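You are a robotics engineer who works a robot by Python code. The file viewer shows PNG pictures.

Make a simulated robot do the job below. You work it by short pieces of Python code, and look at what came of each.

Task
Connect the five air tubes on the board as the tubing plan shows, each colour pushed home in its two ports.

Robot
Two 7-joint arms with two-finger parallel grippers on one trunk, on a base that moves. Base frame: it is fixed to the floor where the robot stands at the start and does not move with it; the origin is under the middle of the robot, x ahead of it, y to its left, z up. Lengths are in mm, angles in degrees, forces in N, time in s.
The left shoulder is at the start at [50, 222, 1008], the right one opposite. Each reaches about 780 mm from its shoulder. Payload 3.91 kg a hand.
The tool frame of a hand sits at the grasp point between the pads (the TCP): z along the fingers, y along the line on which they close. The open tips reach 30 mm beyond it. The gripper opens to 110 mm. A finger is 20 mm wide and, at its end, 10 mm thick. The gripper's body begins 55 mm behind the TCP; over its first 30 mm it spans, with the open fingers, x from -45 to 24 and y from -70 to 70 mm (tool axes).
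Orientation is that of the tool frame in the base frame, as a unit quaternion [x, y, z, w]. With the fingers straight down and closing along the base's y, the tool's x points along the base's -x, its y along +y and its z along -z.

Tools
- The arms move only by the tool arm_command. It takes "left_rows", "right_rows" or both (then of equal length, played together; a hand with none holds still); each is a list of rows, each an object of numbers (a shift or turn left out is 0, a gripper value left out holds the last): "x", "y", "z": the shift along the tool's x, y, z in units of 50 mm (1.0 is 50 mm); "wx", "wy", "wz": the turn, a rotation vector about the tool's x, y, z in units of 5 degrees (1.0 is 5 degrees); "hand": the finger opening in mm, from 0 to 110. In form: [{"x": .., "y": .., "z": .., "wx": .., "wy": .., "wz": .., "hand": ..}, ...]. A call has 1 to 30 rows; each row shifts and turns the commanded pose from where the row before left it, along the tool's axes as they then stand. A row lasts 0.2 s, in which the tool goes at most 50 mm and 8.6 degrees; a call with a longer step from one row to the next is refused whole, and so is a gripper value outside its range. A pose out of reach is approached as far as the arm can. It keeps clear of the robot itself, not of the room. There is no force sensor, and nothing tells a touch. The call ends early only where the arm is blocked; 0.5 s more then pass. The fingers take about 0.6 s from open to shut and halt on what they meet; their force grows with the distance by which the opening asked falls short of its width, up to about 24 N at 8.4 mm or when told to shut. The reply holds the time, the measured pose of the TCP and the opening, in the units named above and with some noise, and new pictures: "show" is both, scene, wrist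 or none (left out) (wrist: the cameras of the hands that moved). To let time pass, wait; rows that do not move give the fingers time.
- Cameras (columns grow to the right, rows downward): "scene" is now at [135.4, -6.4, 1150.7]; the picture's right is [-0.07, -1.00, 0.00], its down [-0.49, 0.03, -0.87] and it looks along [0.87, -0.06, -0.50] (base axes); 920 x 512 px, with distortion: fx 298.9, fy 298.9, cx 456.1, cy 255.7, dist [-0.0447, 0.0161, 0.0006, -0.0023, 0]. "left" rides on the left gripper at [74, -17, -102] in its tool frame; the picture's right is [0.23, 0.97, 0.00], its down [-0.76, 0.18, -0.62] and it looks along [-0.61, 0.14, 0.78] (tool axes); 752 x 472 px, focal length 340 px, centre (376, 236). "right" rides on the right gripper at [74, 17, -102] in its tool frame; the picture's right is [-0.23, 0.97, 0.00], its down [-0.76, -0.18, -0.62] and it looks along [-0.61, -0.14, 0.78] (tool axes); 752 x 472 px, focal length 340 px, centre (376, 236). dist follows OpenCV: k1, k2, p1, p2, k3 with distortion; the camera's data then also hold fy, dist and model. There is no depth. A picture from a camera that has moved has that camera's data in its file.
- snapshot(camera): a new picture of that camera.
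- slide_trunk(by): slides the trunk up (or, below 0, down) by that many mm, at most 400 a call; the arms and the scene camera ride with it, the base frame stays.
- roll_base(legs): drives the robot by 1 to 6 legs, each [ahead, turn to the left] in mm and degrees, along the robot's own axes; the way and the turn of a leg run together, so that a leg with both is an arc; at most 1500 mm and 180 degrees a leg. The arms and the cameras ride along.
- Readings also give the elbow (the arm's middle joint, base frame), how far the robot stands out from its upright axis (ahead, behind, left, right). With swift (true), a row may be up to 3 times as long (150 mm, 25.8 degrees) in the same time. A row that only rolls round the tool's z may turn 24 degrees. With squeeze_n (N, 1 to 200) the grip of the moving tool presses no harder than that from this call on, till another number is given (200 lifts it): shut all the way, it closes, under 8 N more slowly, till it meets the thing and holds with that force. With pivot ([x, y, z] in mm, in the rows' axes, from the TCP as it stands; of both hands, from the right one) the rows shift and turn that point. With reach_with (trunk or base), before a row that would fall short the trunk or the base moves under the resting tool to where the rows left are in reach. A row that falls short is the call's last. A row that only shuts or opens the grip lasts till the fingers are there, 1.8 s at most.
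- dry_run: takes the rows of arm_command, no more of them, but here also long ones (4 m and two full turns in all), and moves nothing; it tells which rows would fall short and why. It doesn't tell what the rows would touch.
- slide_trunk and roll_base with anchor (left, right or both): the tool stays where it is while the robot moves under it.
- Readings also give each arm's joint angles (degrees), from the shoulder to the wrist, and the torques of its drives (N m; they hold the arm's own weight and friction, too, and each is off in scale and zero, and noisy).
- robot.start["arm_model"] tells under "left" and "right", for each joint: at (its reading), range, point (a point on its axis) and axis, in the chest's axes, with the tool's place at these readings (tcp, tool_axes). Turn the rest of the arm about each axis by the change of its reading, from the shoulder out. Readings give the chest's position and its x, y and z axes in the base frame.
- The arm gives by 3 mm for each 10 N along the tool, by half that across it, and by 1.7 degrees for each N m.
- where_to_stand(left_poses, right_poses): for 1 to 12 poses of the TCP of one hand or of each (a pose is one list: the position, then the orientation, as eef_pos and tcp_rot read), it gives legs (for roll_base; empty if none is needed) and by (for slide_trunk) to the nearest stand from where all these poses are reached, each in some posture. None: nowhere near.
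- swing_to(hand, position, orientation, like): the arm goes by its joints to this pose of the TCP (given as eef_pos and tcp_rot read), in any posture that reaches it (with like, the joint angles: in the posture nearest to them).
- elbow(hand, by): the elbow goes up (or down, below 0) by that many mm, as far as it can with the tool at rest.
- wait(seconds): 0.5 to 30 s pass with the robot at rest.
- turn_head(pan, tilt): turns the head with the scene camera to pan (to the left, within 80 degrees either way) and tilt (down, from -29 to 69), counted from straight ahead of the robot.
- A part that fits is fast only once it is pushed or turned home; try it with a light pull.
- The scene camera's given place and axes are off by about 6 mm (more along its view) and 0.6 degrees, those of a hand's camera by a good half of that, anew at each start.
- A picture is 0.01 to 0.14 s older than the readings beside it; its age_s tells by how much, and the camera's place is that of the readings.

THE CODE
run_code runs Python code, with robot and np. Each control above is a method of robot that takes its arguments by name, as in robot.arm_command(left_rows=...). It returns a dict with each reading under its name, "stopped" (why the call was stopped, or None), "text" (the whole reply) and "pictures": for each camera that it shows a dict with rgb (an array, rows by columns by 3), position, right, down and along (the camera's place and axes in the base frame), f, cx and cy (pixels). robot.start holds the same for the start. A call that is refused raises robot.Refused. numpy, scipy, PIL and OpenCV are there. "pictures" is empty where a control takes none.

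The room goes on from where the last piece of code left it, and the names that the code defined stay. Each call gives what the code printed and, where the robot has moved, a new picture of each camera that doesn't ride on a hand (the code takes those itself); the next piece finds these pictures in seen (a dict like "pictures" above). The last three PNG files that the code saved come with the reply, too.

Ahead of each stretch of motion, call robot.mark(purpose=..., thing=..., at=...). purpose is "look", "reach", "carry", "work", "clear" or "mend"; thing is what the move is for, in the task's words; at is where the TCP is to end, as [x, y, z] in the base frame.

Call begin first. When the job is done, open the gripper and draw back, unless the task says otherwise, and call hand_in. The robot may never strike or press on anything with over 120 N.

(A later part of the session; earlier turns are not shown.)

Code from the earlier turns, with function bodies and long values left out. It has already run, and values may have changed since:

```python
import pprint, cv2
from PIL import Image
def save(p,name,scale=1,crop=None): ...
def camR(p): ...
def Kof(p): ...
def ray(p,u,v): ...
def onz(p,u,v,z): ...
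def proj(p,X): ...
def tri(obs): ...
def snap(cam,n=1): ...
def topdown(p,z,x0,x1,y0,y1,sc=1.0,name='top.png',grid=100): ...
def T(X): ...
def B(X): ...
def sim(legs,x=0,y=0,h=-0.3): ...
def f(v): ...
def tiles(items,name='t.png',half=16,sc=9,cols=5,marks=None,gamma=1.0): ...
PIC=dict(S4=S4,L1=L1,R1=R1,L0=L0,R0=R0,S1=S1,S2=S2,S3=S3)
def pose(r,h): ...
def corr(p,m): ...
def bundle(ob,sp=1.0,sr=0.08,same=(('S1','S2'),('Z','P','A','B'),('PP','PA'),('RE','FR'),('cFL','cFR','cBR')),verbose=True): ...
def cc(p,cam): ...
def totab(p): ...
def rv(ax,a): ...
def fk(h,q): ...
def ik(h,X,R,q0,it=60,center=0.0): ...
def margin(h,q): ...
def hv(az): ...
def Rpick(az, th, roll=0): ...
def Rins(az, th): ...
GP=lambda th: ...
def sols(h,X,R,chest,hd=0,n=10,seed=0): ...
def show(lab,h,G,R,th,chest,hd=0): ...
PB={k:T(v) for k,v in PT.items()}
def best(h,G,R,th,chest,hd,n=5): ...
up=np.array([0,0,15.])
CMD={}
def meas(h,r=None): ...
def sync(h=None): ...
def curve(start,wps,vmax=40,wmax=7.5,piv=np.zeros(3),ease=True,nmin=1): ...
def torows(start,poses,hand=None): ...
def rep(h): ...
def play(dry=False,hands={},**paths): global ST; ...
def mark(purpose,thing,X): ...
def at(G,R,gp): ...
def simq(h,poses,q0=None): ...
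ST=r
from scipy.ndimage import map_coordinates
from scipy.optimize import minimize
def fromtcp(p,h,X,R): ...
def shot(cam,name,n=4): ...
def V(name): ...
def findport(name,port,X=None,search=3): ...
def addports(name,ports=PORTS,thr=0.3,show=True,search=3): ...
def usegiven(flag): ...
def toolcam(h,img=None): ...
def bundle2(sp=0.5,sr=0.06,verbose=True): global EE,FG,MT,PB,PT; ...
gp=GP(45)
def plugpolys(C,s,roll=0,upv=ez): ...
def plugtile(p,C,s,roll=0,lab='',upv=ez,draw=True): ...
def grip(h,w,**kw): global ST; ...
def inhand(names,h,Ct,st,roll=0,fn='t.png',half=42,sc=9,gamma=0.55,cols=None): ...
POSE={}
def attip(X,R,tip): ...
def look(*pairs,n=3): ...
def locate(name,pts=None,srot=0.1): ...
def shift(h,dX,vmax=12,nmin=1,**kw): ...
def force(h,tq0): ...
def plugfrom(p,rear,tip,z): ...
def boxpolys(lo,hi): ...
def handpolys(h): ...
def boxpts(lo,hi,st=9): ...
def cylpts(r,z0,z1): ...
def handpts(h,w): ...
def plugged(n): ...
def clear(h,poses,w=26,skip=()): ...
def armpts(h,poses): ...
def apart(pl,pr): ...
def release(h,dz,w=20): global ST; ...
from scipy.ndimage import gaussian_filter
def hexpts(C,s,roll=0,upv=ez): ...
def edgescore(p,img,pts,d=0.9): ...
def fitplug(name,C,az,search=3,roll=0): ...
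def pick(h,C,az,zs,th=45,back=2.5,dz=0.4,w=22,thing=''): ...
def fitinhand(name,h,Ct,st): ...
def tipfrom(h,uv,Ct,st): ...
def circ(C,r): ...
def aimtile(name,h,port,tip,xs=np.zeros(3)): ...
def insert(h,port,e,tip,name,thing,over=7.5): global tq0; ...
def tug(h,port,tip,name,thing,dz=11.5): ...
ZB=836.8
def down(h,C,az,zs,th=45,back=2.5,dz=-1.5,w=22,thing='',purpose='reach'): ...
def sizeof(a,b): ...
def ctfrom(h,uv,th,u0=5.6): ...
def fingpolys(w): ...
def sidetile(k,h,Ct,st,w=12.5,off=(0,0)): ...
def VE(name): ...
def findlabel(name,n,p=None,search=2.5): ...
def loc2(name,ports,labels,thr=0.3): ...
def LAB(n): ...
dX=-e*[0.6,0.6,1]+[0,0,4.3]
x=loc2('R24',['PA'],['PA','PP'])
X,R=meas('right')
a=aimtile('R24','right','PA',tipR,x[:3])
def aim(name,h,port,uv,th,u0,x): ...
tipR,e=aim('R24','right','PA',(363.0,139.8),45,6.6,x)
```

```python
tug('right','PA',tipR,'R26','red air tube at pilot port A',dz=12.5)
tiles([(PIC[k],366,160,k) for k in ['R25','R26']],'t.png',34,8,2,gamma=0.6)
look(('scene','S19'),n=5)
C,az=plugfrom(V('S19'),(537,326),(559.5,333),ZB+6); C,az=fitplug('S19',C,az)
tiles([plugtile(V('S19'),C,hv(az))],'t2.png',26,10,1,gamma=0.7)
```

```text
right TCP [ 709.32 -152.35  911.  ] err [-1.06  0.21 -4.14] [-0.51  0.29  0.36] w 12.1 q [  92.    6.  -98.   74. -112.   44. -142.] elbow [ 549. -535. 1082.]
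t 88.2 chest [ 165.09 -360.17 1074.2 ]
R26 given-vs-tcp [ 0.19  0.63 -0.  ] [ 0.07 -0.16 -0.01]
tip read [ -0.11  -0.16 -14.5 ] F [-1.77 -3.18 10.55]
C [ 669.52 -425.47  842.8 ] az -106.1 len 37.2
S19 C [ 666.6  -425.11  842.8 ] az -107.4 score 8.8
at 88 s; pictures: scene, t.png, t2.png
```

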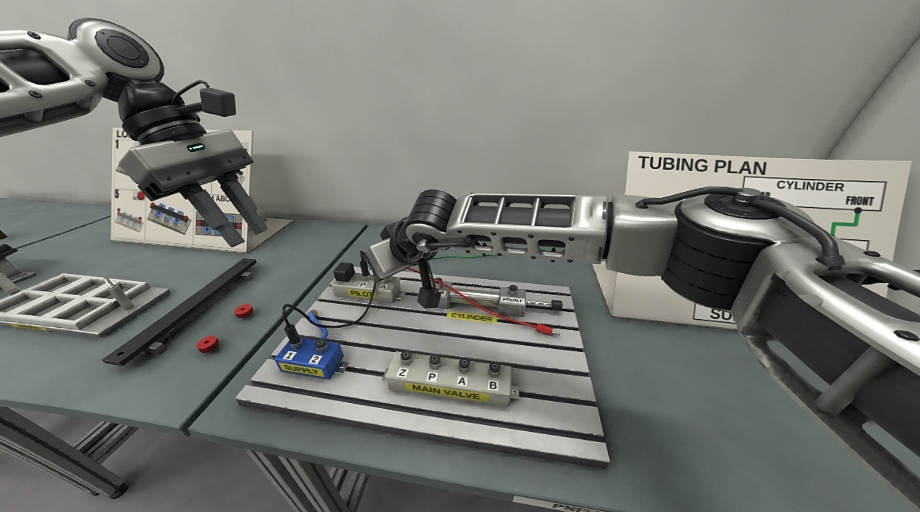

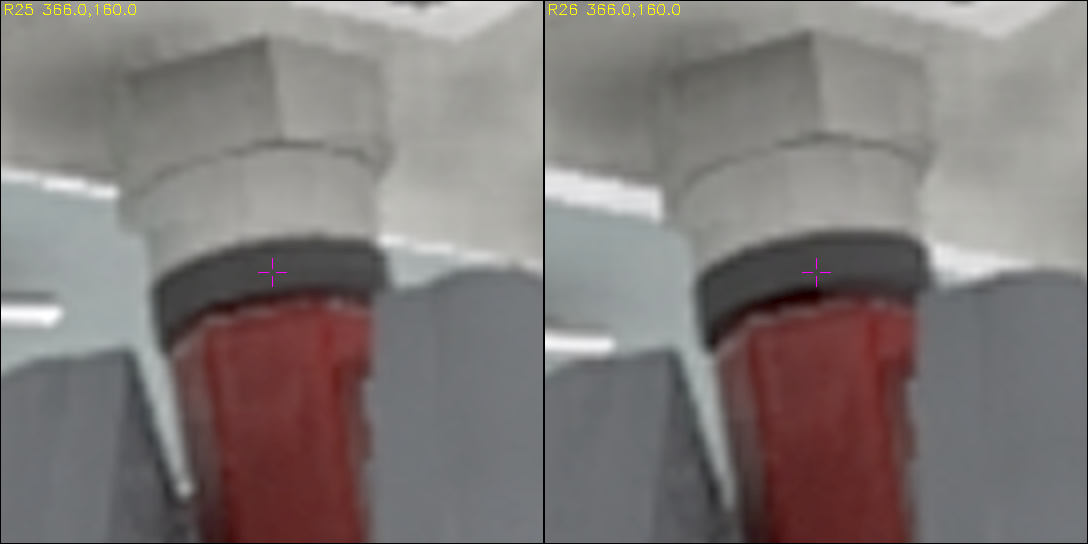

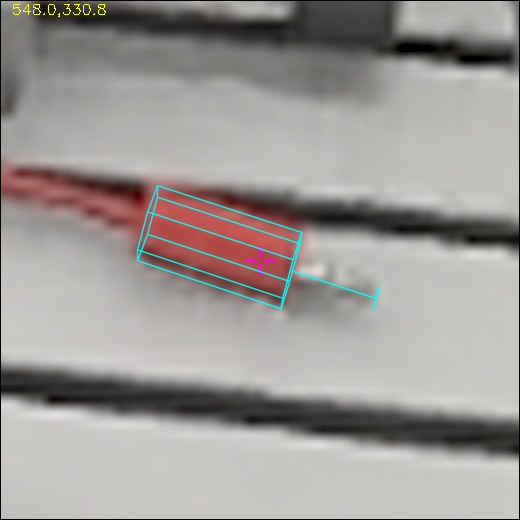

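```python
far={}
for nm,C0,a0,ks in [('gL',[857,-70,826.9],100,['L3','L12','R23','R7']),('gR',[942,-443,826.9],-80,['R7','S19','S4']),('yL',[997,-222,826.9],88,['R22','R23','R7','S4']),('bL',[999,-457,826.9],90,['R7','S4','S5']),('yR',[975,-603,826.9],-88,['S4','S5'])]:
    for k in ks:
        print(nm,end=' '); far[nm,k]=fitplug(k,C0,a0,search=4.5)
tiles([plugtile(V(k),C,hv(a),lab=nm+k) for (nm,k),(C,a) in far.items()],'t.png',24,6,5,gamma=0.8)
def chestpts(r,P): return T(np.array(r['chest position'])+np.array(P,float)@np.array(r['chest axes']))
ims=[]
for k in ['L3','L6','R14','L12']:
    p=V(k); im=p['rgb'].copy()
    for z,col in [(821,(255,0,255)),(760,(0,255,255))]:
        for xx in (60,120):
            Q=chestpts(ST,[[xx,y,z-1075] for y in np.linspace(-180,180,7)]); uv=proj(p,Q)
            for q in uv:
                if np.abs(q).max()<3000: cv2.circle(im,tuple(int(t) for t in q),3 if xx==60 else 5,col,1)
    ims.append(im)
Image.fromarray(np.vstack([np.hstack(ims[:2]),np.hstack(ims[2:])])).save('t2.png')
print('wall',[T(B(onz(V('R7'),u,v,821.1))) for u,v in [(300,69),(450,71),(530,71)]])
```

```text
gL L3 C [856.31 -69.86 826.9 ] az 103.9 score 5.6
gL L12 C [856.64 -70.58 826.9 ] az 104.5 score 5.5
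gL R23 C [853.32 -73.05 826.9 ] az 104.9 score 7.1
gL R7 C [852.62 -72.24 826.9 ] az 94.7 score 6.5
gR R7 C [ 942.87 -441.48  826.9 ] az -74.5 score 6.8
gR S19 C [ 940.38 -444.58  826.9 ] az -135.8 score 6.4
gR S4 C [ 944.02 -439.87  826.9 ] az -76.3 score 7.1
yL R22 C [ 999.71 -219.5   826.9 ] az 89.8 score 9.0
yL R23 C [ 993.12 -220.79  826.9 ] az 88.9 score 9.1
yL R7 C [ 996.39 -220.88  826.9 ] az 85.9 score 8.9
yL S4 C [ 996.64 -220.47  826.9 ] az 89.0 score 8.3
bL R7 C [ 999.68 -455.55  826.9 ] az 92.1 score 7.2
bL S4 C [1000.68 -456.18  826.9 ] az 89.6 score 7.7
bL S5 C [1002.38 -455.79  826.9 ] az 94.6 score 6.9
yR S4 C [ 976.35 -602.8   826.9 ] az -90.2 score 8.9
yR S5 C [ 980.48 -603.73  826.9 ] az -77.8 score 8.6
wall [array([1037.97, -442.84,  821.1 ]), array([1031.37, -141.9 ,  821.1 ]), array([1023.43,   50.94,  821.1 ])]
at 88 s; pictures: t.png, t2.png
```

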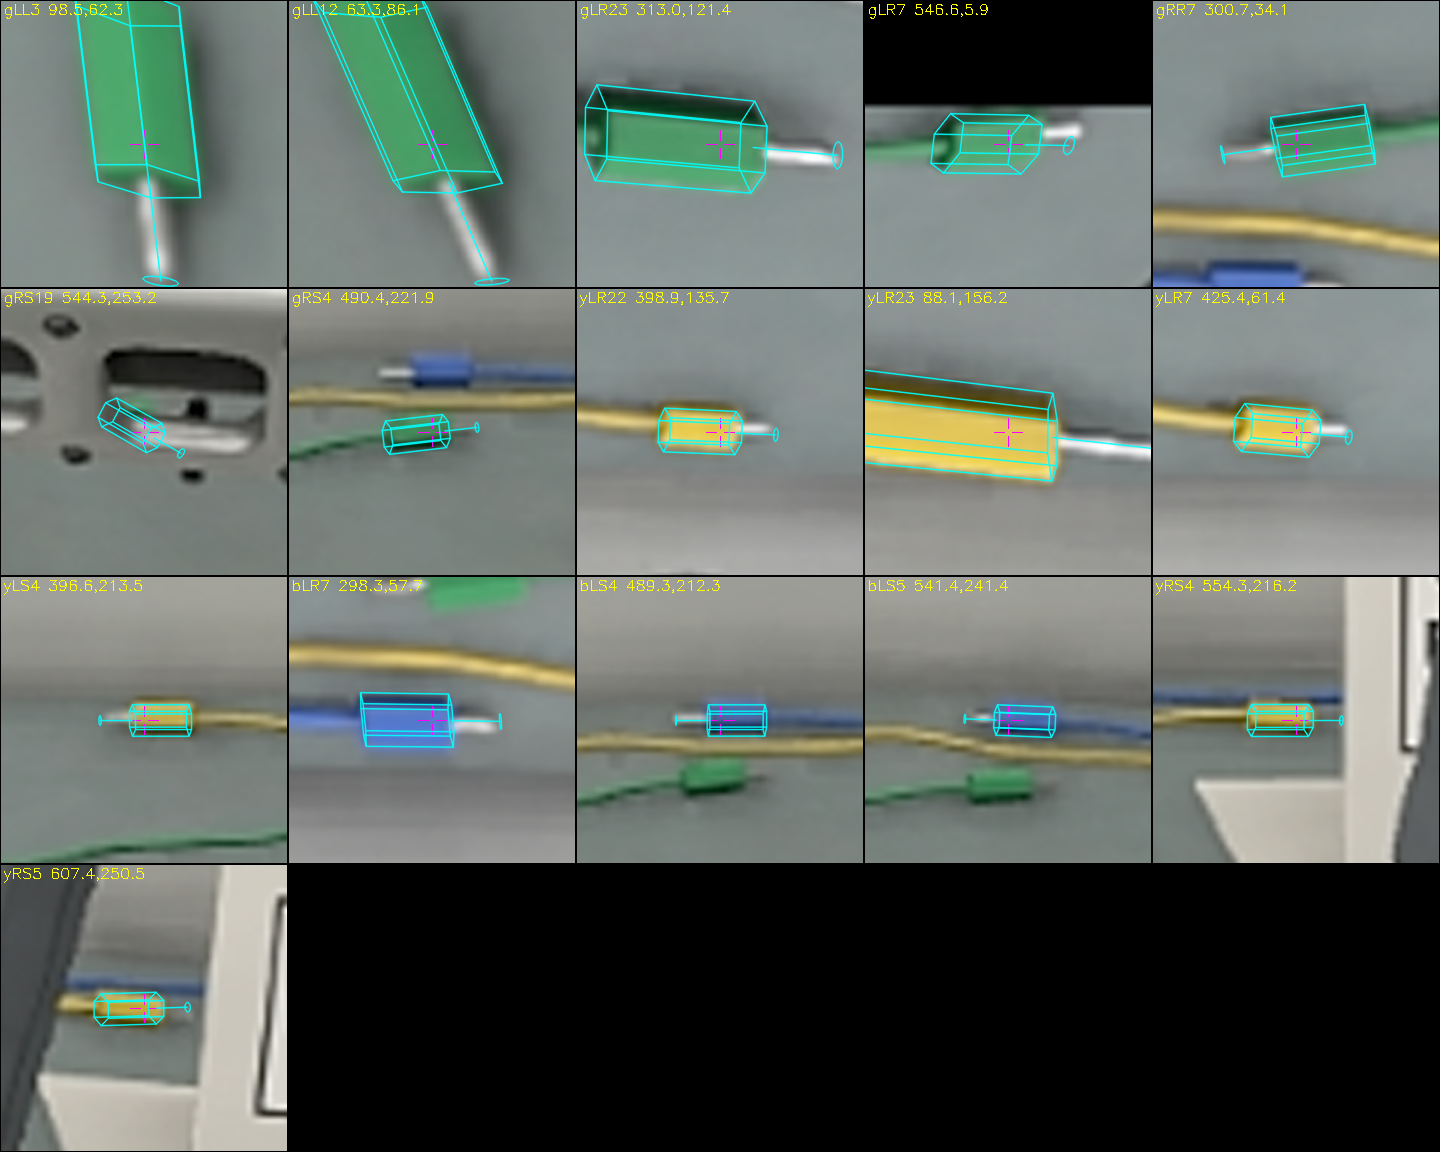

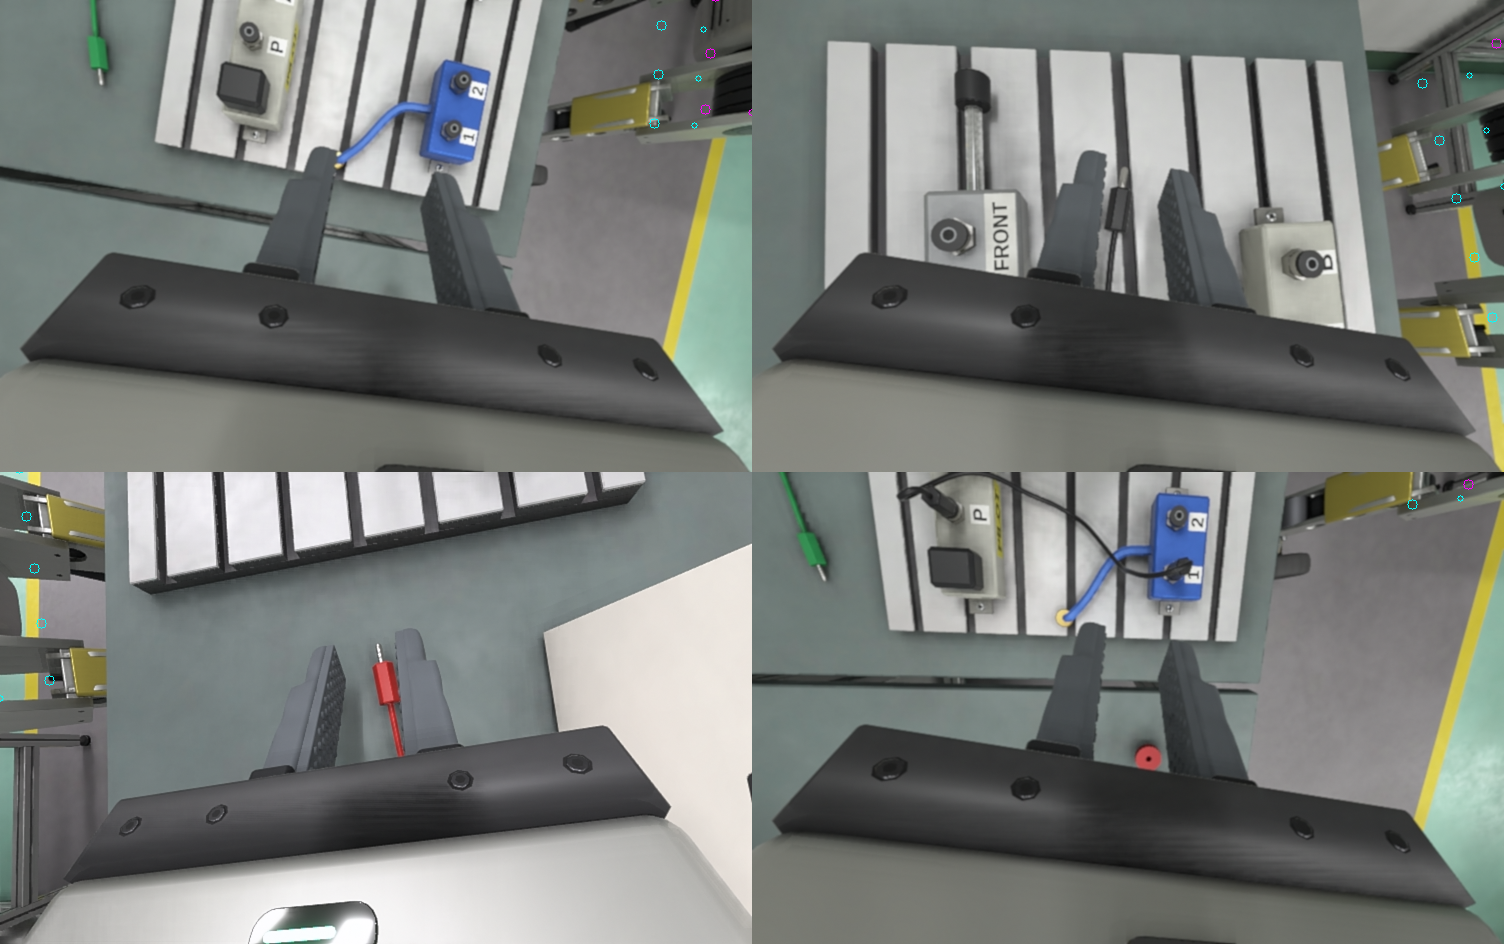

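```python
def best2(h,G,R,th,chest,hd,n=6):
    s=sols(h,np.array(G)-R@GP(th),R,np.array(chest,float),hd,n)
    s=[o for o in s if o[0][2]<0 and o[2][2]>960]
    return round(s[0][1]) if s else -1
GA=np.array([10,0,30.])+6*np.array([-np.sin(np.pi/4),0,-np.cos(np.pi/4)])
keys=[('yL55',[997,-222,827],Rpick(55,45)),('yL65',[997,-222,827],Rpick(65,45)),('gL',[856,-72,827],Rpick(104,45)),('gR',[943,-440,827],Rpick(-75,45)),('yR',[890,-490,827],Rpick(-55,45)),('bL-55',[1000,-456,827],Rins(-55,45)),
('RE45',PB['RE']+up,Rins(45,45)),('FR15',PB['FR']+up,Rins(15,45)),('A40',PB['A']+up,Rins(40,45)),('A60',PB['A']+up,Rins(60,45)),('B45',PB['B']+up,Rins(45,45))]
for hd,d in [(-10,285),(-20,263),(-30,245)]:
    for z in [1020,1075]:
        l=-360+(d-165)*np.tan(np.radians(hd))
        print(hd,d,round(l),z,' '.join('%s:%d'%(k[0],best2('left',k[1],k[2],45,[d,l,z],hd)) for k in keys))
for nm,ps_ in [('yL55',at([997,-222,827],Rpick(55,45),gp)),('yL65',at([997,-222,827],Rpick(65,45),gp)),('yL75',at([997,-222,827],Rpick(75,45),gp)),('bL',at([1000,-456,827],Rins(-55,45),GA)),('red',at([667,-423,843],Rpick(-107,45),gp))]:
    print(nm,end=' '); clear('left',[ps_],30,skip=('table','board'))
```

```text
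-10 285 -381 1020 yL55:27 yL65:-1 gL:8 gR:-1 yR:47 bL-55:-1 RE45:16 FR15:20 A40:4 A60:3 B45:5
-10 285 -381 1075 yL55:31 yL65:-1 gL:11 gR:40 yR:46 bL-55:33 RE45:14 FR15:20 A40:0 A60:5 B45:0
-20 263 -396 1020 yL55:25 yL65:23 gL:7 gR:-1 yR:53 bL-55:-1 RE45:10 FR15:13 A40:-1 A60:5 B45:4
-20 263 -396 1075 yL55:29 yL65:28 gL:10 gR:39 yR:53 bL-55:48 RE45:9 FR15:13 A40:-1 A60:8 B45:2
-30 245 -406 1020 yL55:24 yL65:21 gL:4 gR:34 yR:50 bL-55:-1 RE45:0 FR15:5 A40:-1 A60:0 B45:1
-30 245 -406 1075 yL55:28 yL65:26 gL:9 gR:39 yR:52 bL-55:58 RE45:1 FR15:5 A40:-1 A60:0 B45:1
yL55 left clear {'body': [(12.2, 'wall', 0), (152.9, 'card10', 0), (152.9, 'card11', 0)], 'fing': [(10.4, 'wall', 0), (200.9, 'cyl', 0), (207.3, 'RE', 0)]}
yL65 left clear {'body': [(1.7, 'wall', 0), (139.7, 'card10', 0), (139.7, 'card11', 0)], 'fing': [(10.4, 'wall', 0), (207.5, 'cyl', 0), (214.6, 'RE', 0)]}
yL75 left clear {'body': [(-7.7, 'wall', 0), (133.7, 'card10', 0), (133.7, 'card11', 0)], 'fing': [(10.8, 'wall', 0), (215.6, 'cyl', 0), (223.7, 'RE', 0)]}
bL left clear {'body': [(9.2, 'wall', 0), (96.5, 'card10', 0), (96.5, 'card11', 0)], 'fing': [(7.4, 'wall', 0), (97.0, 'card0', 0), (97.0, 'card1', 0)]}
red left clear {'body': [(4.8, 'FR', 0), (15.0, 'cyl', 0), (31.6, 'rod', 0)], 'fing': [(3.9, 'rod', 0), (5.1, 'cyl', 0), (7.7, 'FR', 0)]}
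at 88 s; pictures: none, as the robot has not moved
```

```python
plugged('PA')
g40=GP(40)
X,R=CMD['right']; mark('clear','red air tube at pilot port A',X-45*R[:,2])
release('right',-4)
X0,R=CMD['right']
pr=curve((X0,R),[(X0-45*R[:,2]+[0,0,8],R),at([640,-380,1010],Rins(40,60),gp),at([600,-640,1000],Rins(15,80),gp)],piv=gp,vmax=42)
pl=[CMD['left']]*7+curve(CMD['left'],[at([645,-220,985],Rpick(-102,35),g40),at([667.5,-422.5,843+50],Rpick(-105,40),g40)],piv=g40,vmax=35)
print(len(pr),len(pl)); print(simq('right',pr)[::4]); print(simq('left',pl)[7::4]); clear('right',pr,20);clear('left',pl); apart(pl,pr); clear('left',[at([667.5,-422.5,841],Rpick(-105,40),g40)],22,skip=('board',)); play(dry=True,left=pl,right=pr);
```

```text
right TCP [ 709.37 -152.26  913.  ] err [-1.01  0.29  1.86] [0.05 0.02 0.32] w 20.1 q [  92.    6.  -98.   75. -112.   44. -142.] elbow [ 547. -535. 1082.]
15 22
[[  95    8  -99   78 -111   44 -139   31    0    0  549 -542 1095]
 [ 109   29  -98  105 -101   57 -135   37    0    0  527 -652 1159]
 [ 115   51  -93  118  -86   77 -138   26    0    0  470 -757 1159]
 [ 119   74  -93  119  -79   96 -144   19    0    0  390 -832 1123]]
[[ 111   48  -98   68  126 -101   96   14    0    0  340  105 1149]
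 [ 103   37  -89   71  128  -93  108   22    0    0  388   69 1131]
 [  94   22  -82   68  123  -85  116   30    0    0  440    6 1096]
 [  85    3  -78   56  115  -79  116   26    0    0  471  -85 1054]]
right clear {'body': [(58.8, 'P', 0), (62.0, 'Z', 0), (64.2, 'RE', 0)], 'fing': [(2.2, 'plugPA', 0), (16.5, 'PA', 0), (25.1, 'plugPP', 0)]}
left clear {'body': [(60.7, 'FR', 21), (73.1, 'cyl', 21), (81.4, 'rod', 21)], 'fing': [(29.4, 'rod', 21), (37.1, 'cyl', 20), (39.9, 'FR', 19)]}
apart [128 138 165 189 220 256 294 317 329 336 344 352 361 362 348 319 291 264 238 213 195 187]
left clear {'body': [(8.7, 'FR', 0), (21.1, 'cyl', 0), (33.2, 'rod', 0)], 'fing': [(7.3, 'cyl', 0), (8.6, 'rod', 0), (13.1, 'FR', 0)]}
DRY 22 every row is in reach
at 89 s; pictures: scene
```

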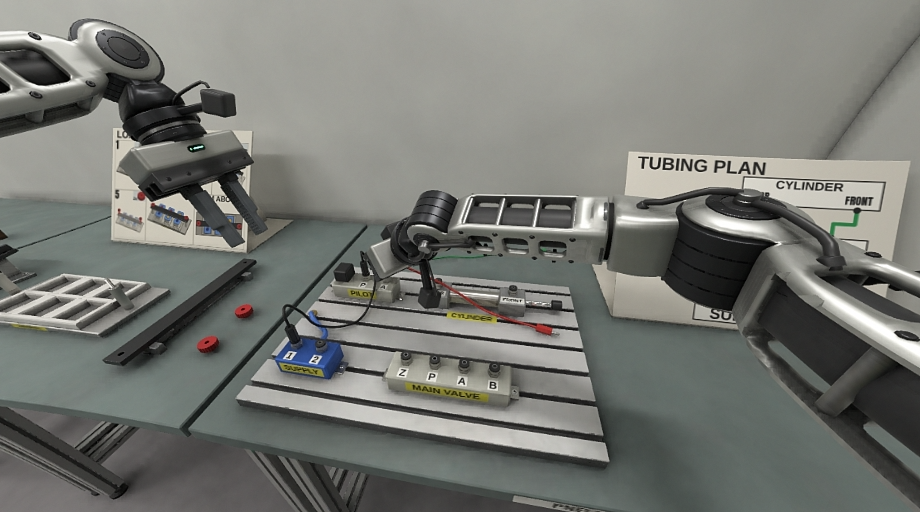

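```python
mark('reach','free end of the red air tube',pl[-1][0])
play(right=pr,left=pl)
look(('left','L13'),('scene','S20'))
x=loc2('L13',['FR','B'],['B'])
Cq,aq=fitplug('L13',C,az)
tiles([plugtile(V('L13'),Cq,hv(aq))],'t.png',42,8,1,gamma=0.7); save(PIC['L13'],'l.png',1.5); save(PIC['S20'],'s.png',4,(310,220,590,400))
```

```text
right TCP [ 589.71 -642.04 1025.4 ] err [-0.5   0.59  1.03] [-0.26  0.01  0.  ] w 20.1 q [ 120.   78.  -96.  116.  -79.  101. -147.] elbow [ 371. -843. 1114.]
left TCP [ 669.37 -410.95  917.  ] err [-1.13  0.32  0.59] [-0.11 -0.04 -0.1 ] w 26.2 q [ 91.  -3. -96.  49. 133. -70. 109.] elbow [ 473. -119. 1080.]
t 93.9 chest [ 165.97 -359.9  1073.6 ]
L13 given-vs-tcp [ 1.86 -1.08  1.19] [ 0.24 -0.03  0.01]
FR [ 5.41 -0.14] 0.41 | B [ 1.26 -2.07] 0.7 | lab B [0.19 0.39] 10 | 
L13 shift [-0.15 -0.35  0.02] rot [-0.01  0.    0.01] sd [0.84 0.5  0.9 ] res [ 0.   -0.01]
L13 C [ 666.09 -424.43  842.8 ] az -106.8 score 8.7
at 94 s; pictures: scene, t.png, l.png, s.png
```

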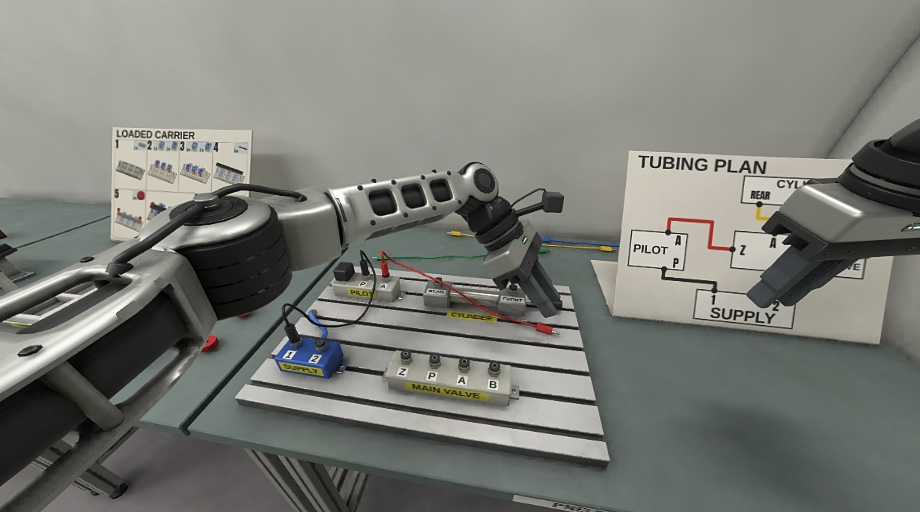

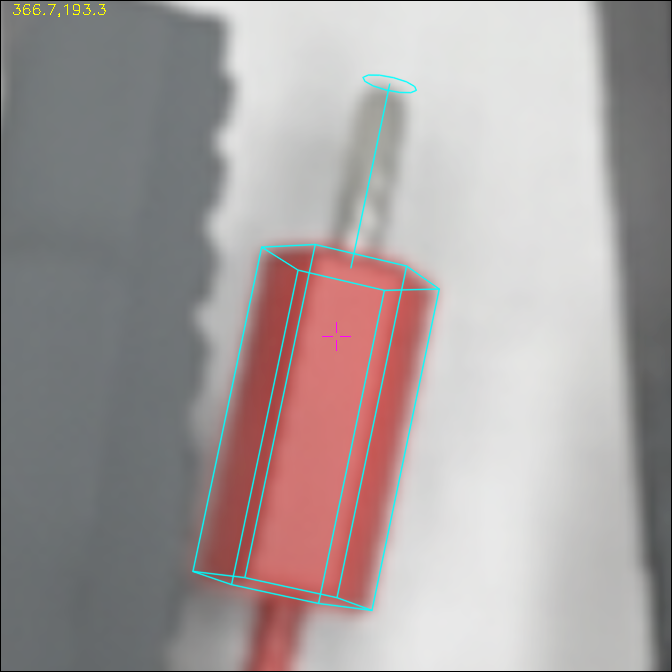

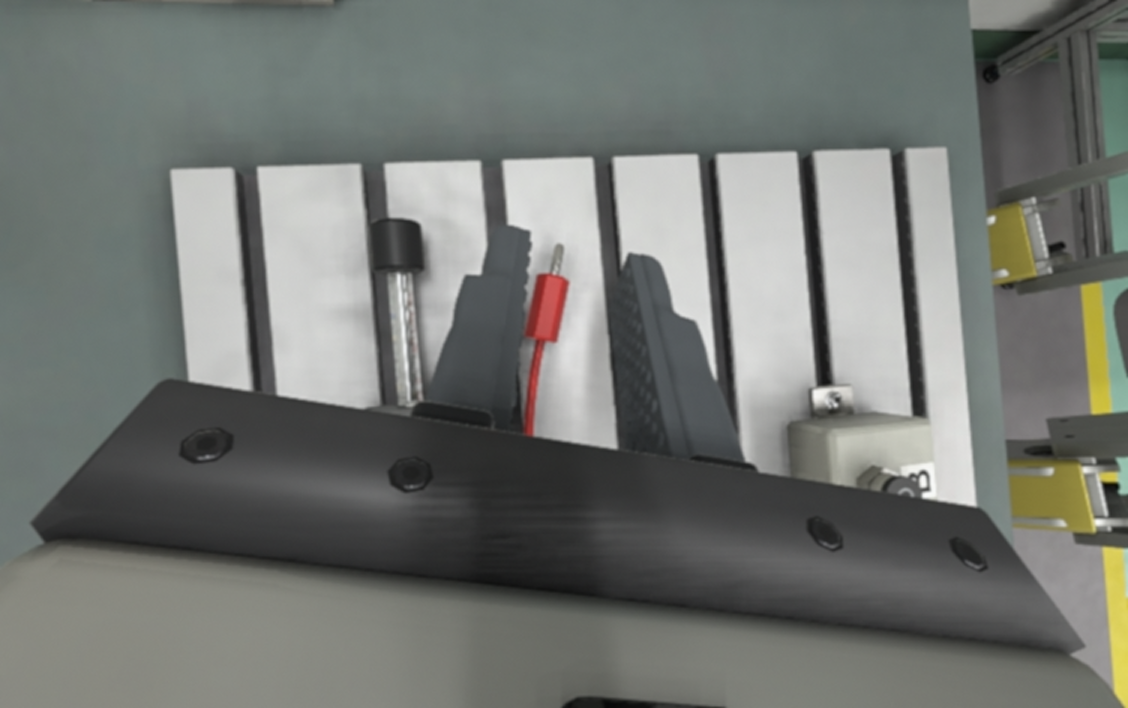

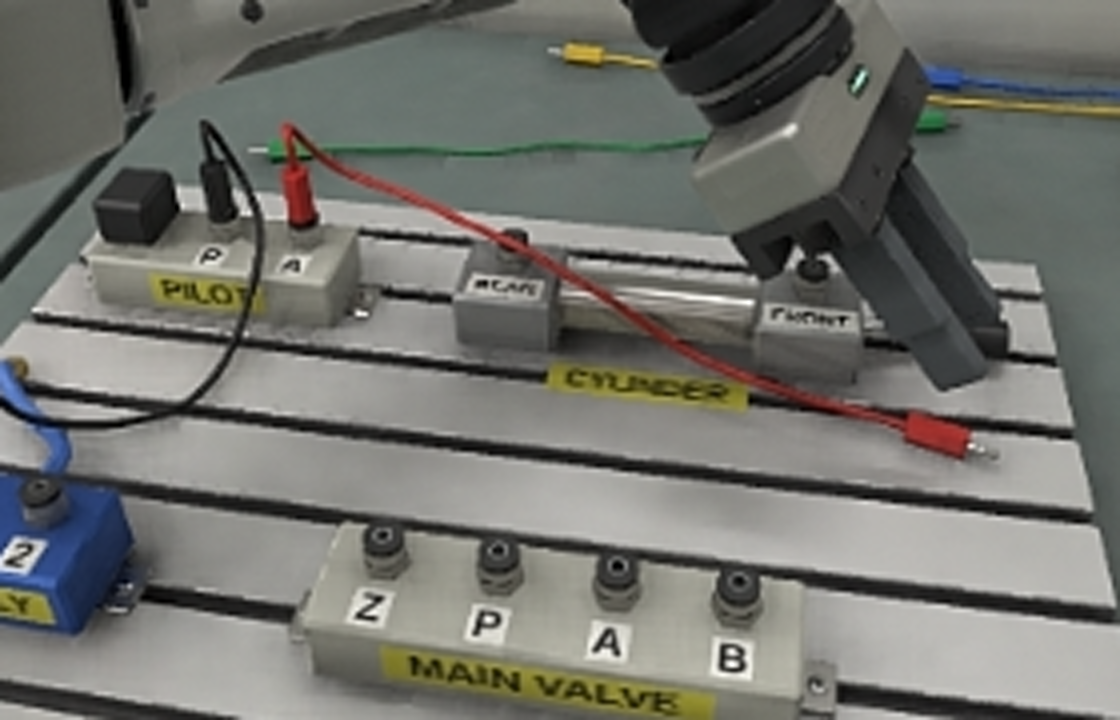

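```python
down('left',Cq+[-0.3,-0.3,0],-105.5,ZB,th=40,dz=-2.6,back=2.5,thing='free end of the red air tube')
grip('left',0); X,R=meas('left'); print('corner',(X+R@[-10,0,30])[2]-ZB)
look(('left','L14'))
tiles([(PIC[k],380,180,k) for k in ['L14','L7']],'t.png',55,7,2,gamma=0.7)
```

```text
left clear {'body': [(7.9, 'FR', 0), (20.3, 'cyl', 0), (32.1, 'rod', 0)], 'fing': [(-2.9, 'board', 0), (7.4, 'cyl', 0), (9.4, 'rod', 0)]}
left TCP [ 668.56 -411.86  868.4 ] err [-1.   -0.74  4.79] [-0.32 -0.13 -0.06] w 22.4 q [ 86.  -4. -98.  47. 132. -67. 104.] elbow [ 474. -121. 1054.]
t 95.3 chest [ 164.82 -360.59 1076.5 ]
corner above surface 2.25 F [ 0.26 -1.54 -7.75]
left TCP [ 668.7  -411.83  868.4 ] err [-0.86 -0.71  4.79] [-0.08 -0.04 -0.04] w 12.1 q [ 86.  -4. -98.  47. 132. -67. 104.] elbow [ 474. -122. 1056.]
corner 2.204327766586516
L14 given-vs-tcp [-0.24 -1.69 -0.05] [-0.04  0.01  0.05]
at 96 s; pictures: scene, t.png
```

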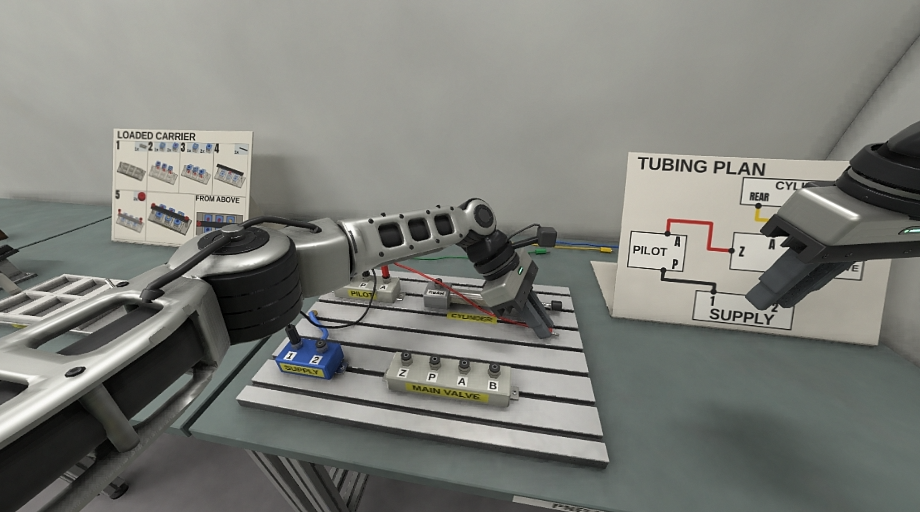

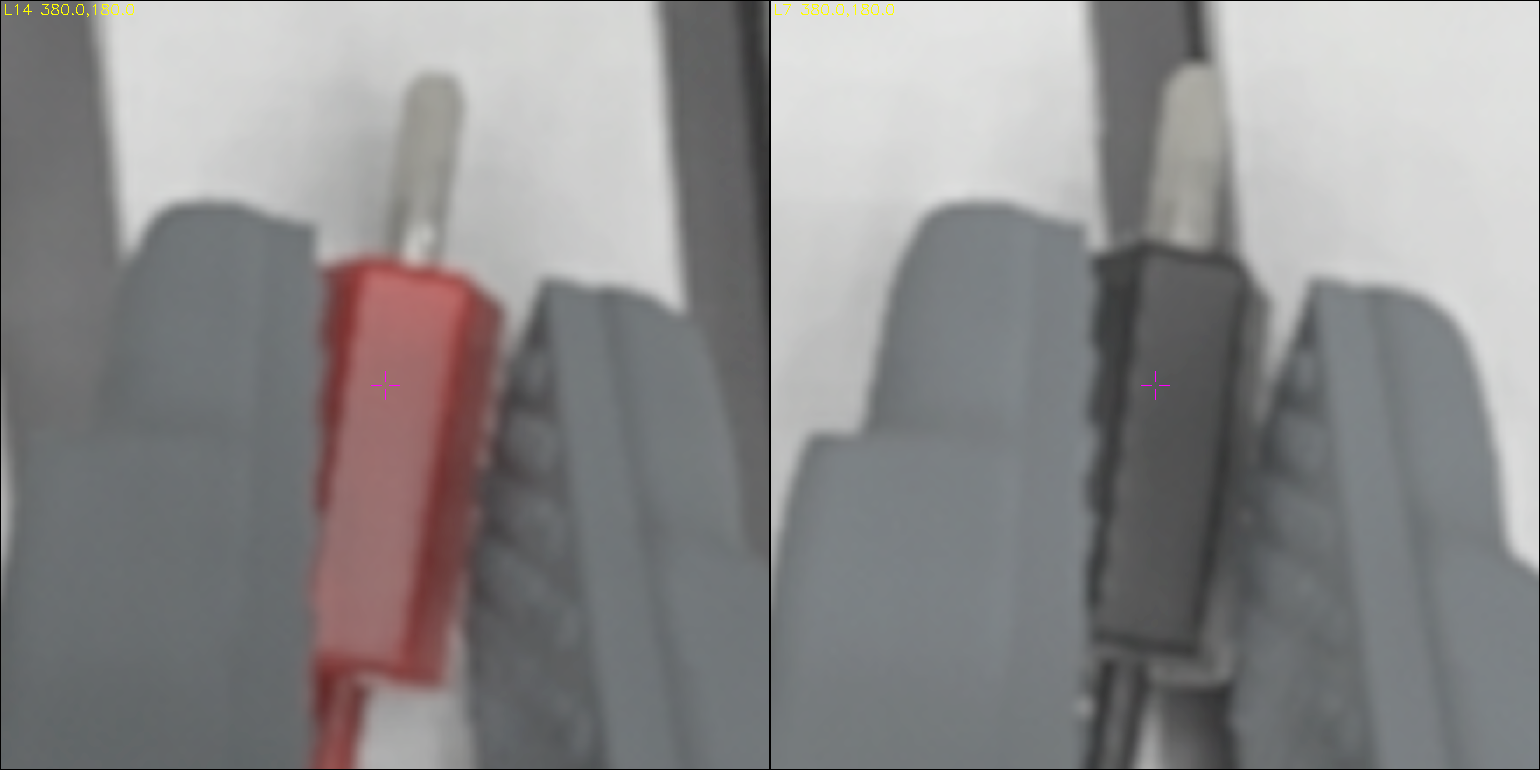

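```python
CtL,stL,tipL=ctfrom('left',(380+(437-385)/7,180+(72-385)/7),40,6.2); print(CtL,tipL)
ps=curve(CMD['left'],[at([662,-412,890],Rpick(-106,38),g40),at([625,-345,990],Rpick(-112,15),g40)],piv=g40,vmax=30)
clear('left',ps); print([int(np.linalg.norm(X+R@gp-PB['PA']-[0,0,30])) for X,R in ps])
mark('carry','red air tube to main valve port Z',ps[-1][0])
play(left=ps)
look(('left','L15'),('scene','S21'),n=4)
tiles([sidetile('L15','left',CtL,stL)],'t2.png',60,6,1,gamma=0.7)
tiles([sidetile('S21','left',CtL,stL)],'t.png',30,14,1,gamma=0.7)
```

```text
[-4.57  0.   26.46] [15.27 -0.51 43.11]
left clear {'body': [(19.2, 'FR', 0), (31.8, 'cyl', 0), (42.2, 'rod', 0)], 'fing': [(8.0, 'board', 0), (10.5, 'rod', 0), (12.7, 'cyl', 0)]}
[297, 290, 281, 272, 262, 253, 247, 244]
left TCP [ 624.72 -345.21 1015.9 ] err [-0.52 -0.8  -0.23] [-0.15 -0.07  0.12] w 12.1 q [ 113.    4. -102.   68.  128.  -83.  119.] elbow [ 448.  -85. 1192.]
t 98.0 chest [ 164.64 -361.43 1078.  ]
L15 given-vs-tcp [ 0.31  0.19 -0.95] [ 0.15 -0.06  0.04]
at 98 s; pictures: scene, t2.png, t.png
```

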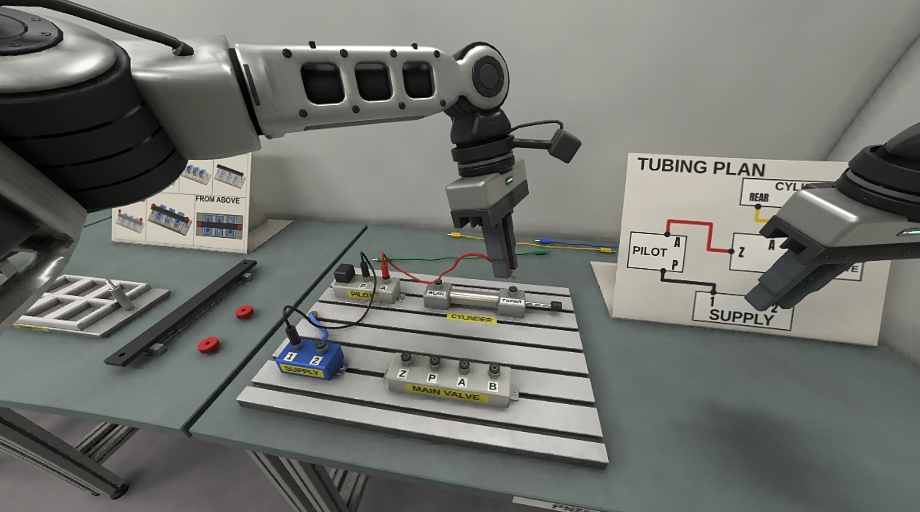

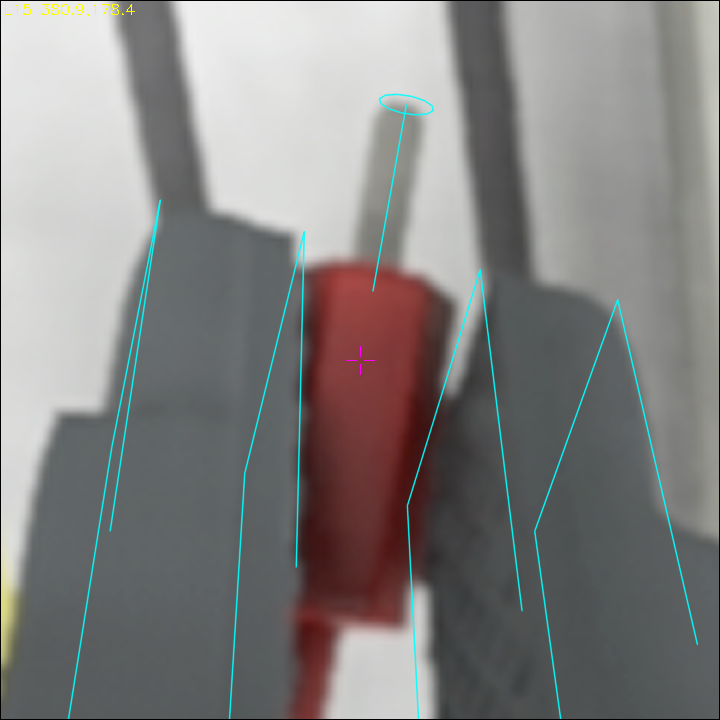

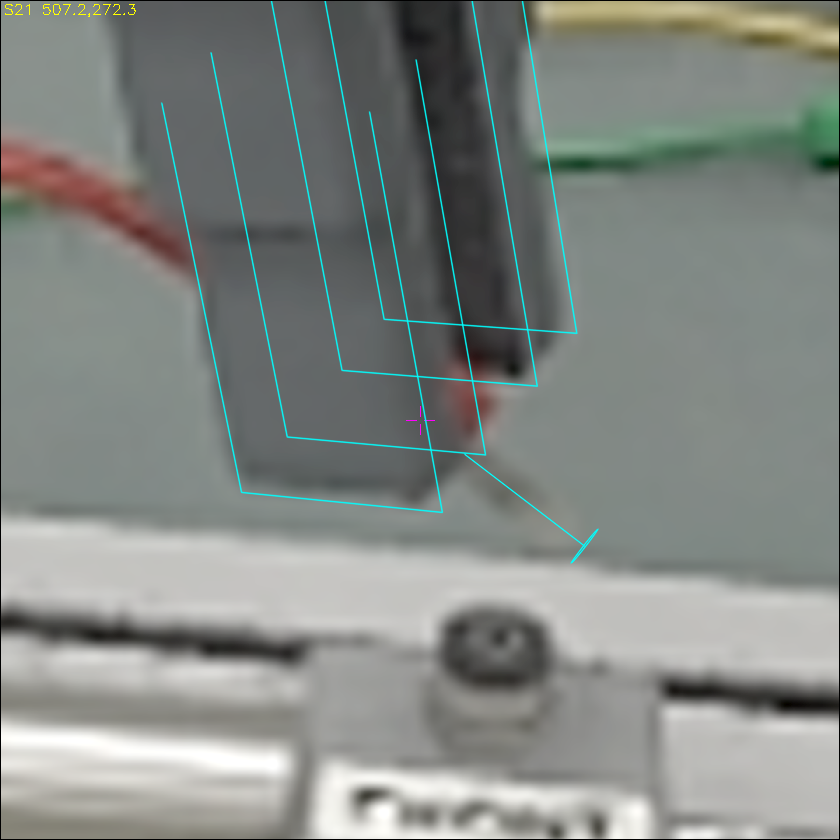

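```python
def tohover(h,wps,port,R,tip,piv,vmax=35,hgt=4.8):
    a=attip(PB[port]+[0,0,32],R,tip); ps=curve(CMD[h],wps+[a],piv=piv,vmax=vmax)
    return ps+[attip(PB[port]+[0,0,z],R,tip) for z in (24,15,8.5,hgt)]
CtL,stL,tipL=ctfrom('left',(380.9+(402-360)/6,178.4+(102-360)/6),40,5.8)
ps=tohover('left',[at([580,-275,990],Rins(52,62),g40)],'Z',Rins(40,40),tipL,g40)
print(simq('left',ps)[::3]); clear('left',ps,13)
mark('carry','red air tube to main valve port Z',ps[-1][0])
play(left=ps)
look(('left','L16'))
x=loc2('L16',['Z','P','A'],['Z','P']); X,R=meas('left'); print('tip vis',X+x[:3]+R@tipL-PB['Z'])
a=aimtile('L16','left','Z',tipL,x[:3]); tiles([a[:4],a],'t.png',32,10,2,gamma=0.8); save(PIC['L16'],'l.png',1.5)
```

```text
[[ 112    4  -99   69  123  -85  120   27    0    0  450  -85 1186]
 [ 117    4 -101   79  113  -89  123   26    0    0  440  -90 1210]
 [ 125    3 -107   94  105  -90  127   25    0    0  422  -96 1243]
 [ 128    3 -113  114   89  -89  138   26    0    0  412  -98 1257]
 [ 124    1 -117  122   78  -93  146   22    0    0  428 -101 1235]
 [ 119    1 -117  122   74  -95  148   20    0    0  440 -100 1213]]
left clear {'body': [(63.8, 'A', 15), (65.1, 'B', 15), (75.3, 'valve', 15)], 'fing': [(17.0, 'Z', 15), (22.5, 'P', 15), (31.4, 'valve', 15)]}
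left TCP [ 533.82 -244.31  925.6 ] err [-0.43 -1.85 -0.71] [-0.2   0.13  0.05] w 12.0 q [ 132.   -7. -126.  122.   83.  -79.  151.] elbow [ 409. -148. 1266.]
t 101.7 chest [ 165.47 -359.94 1075.8 ]
L16 given-vs-tcp [-0.72 -0.92  1.48] [ 0.02  0.04 -0.11]
Z [-0.9  -2.37] 0.69 | P [-0.64 -1.67] 0.22 | A [-0.32 -1.36] 0.09 | lab Z [ 0.02 -1.59] 29 | lab P [-0.2  -1.42] 49 | 
L16 shift [-0.15  1.1   0.27] rot [ 0.   -0.02  0.05] sd [0.23 0.17 0.21] res [-0.25  0.29  0.18 -0.09  0.25 -0.13 -0.17 -0.05]
tip vis [-0.68 -0.88  4.26]
at 102 s; pictures: scene, t.png, l.png
```

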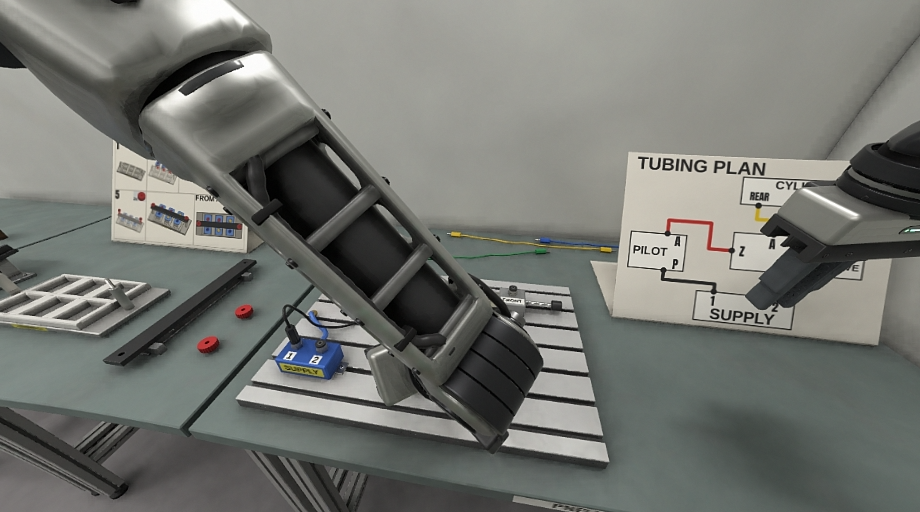

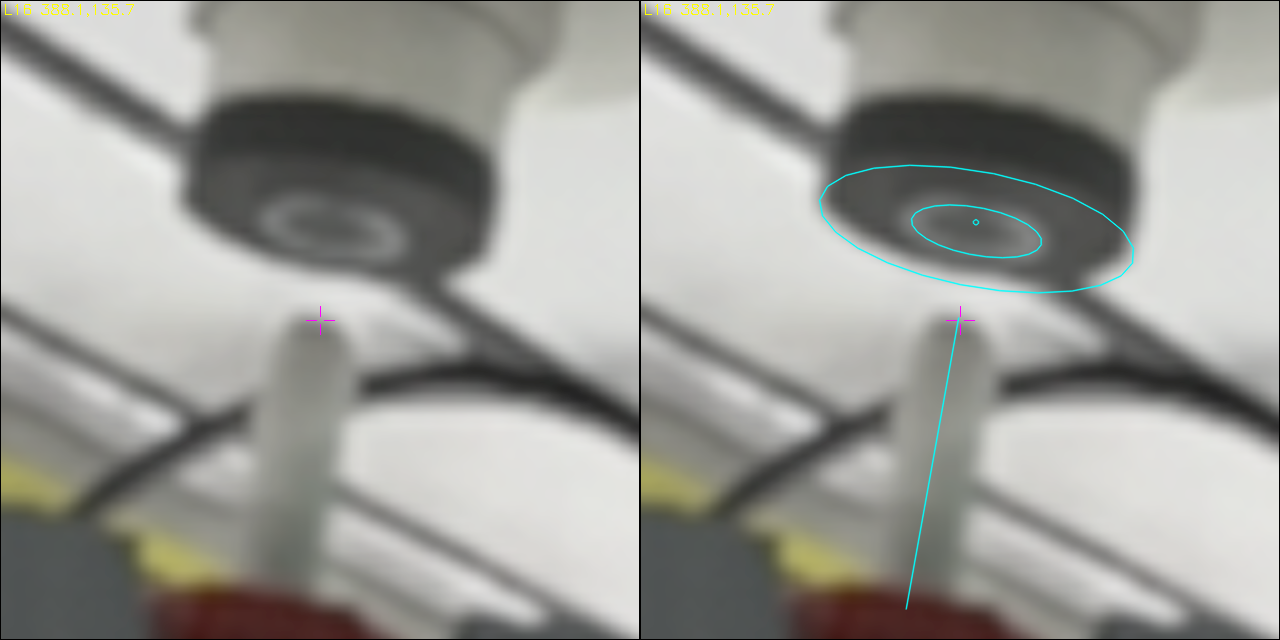

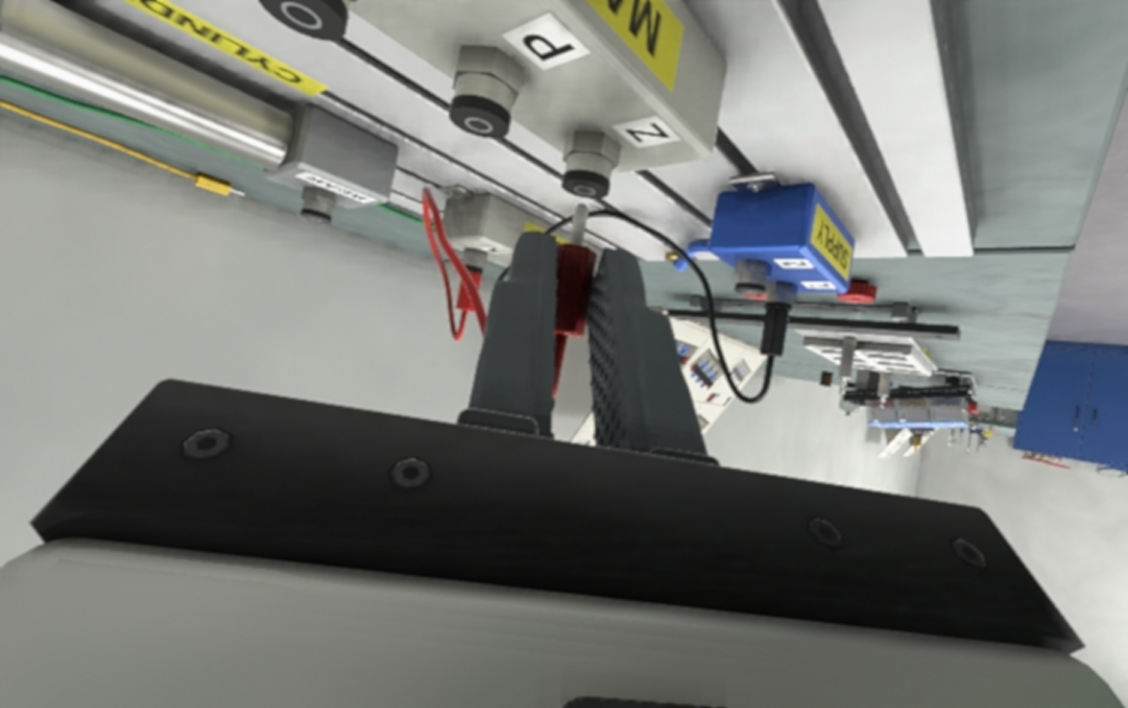

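```python
tipL,e=aim('L16','left','Z',(388.2,135.2),40,5.8,x)
insert('left','Z',e,tipL,'L17','red air tube into main valve port Z',over=7.0)
tiles([(PIC[k],384,165,k) for k in ['L16','L17']],'t.png',50,7,2,gamma=0.6)
```

```text
offset [-0.76 -0.8   4.15]
left TCP [ 534.   -241.81  907.3 ] err [-1.01 -0.15  5.73] [ 0.32 -0.76  0.16] w 12.0 q [ 127.   -7. -126.  121.   78.  -83.  154.] elbow [ 424. -143. 1242.]
t 103.8 chest [ 164.29 -360.49 1076.  ]
L17 given-vs-tcp [ 0.15 -3.38 -1.06] [ 0.05 -0.08 -0.01]
tip read [  0.15   1.   -14.  ] F [ -1.63   1.76 -14.77]
at 104 s; pictures: scene, t.png
```

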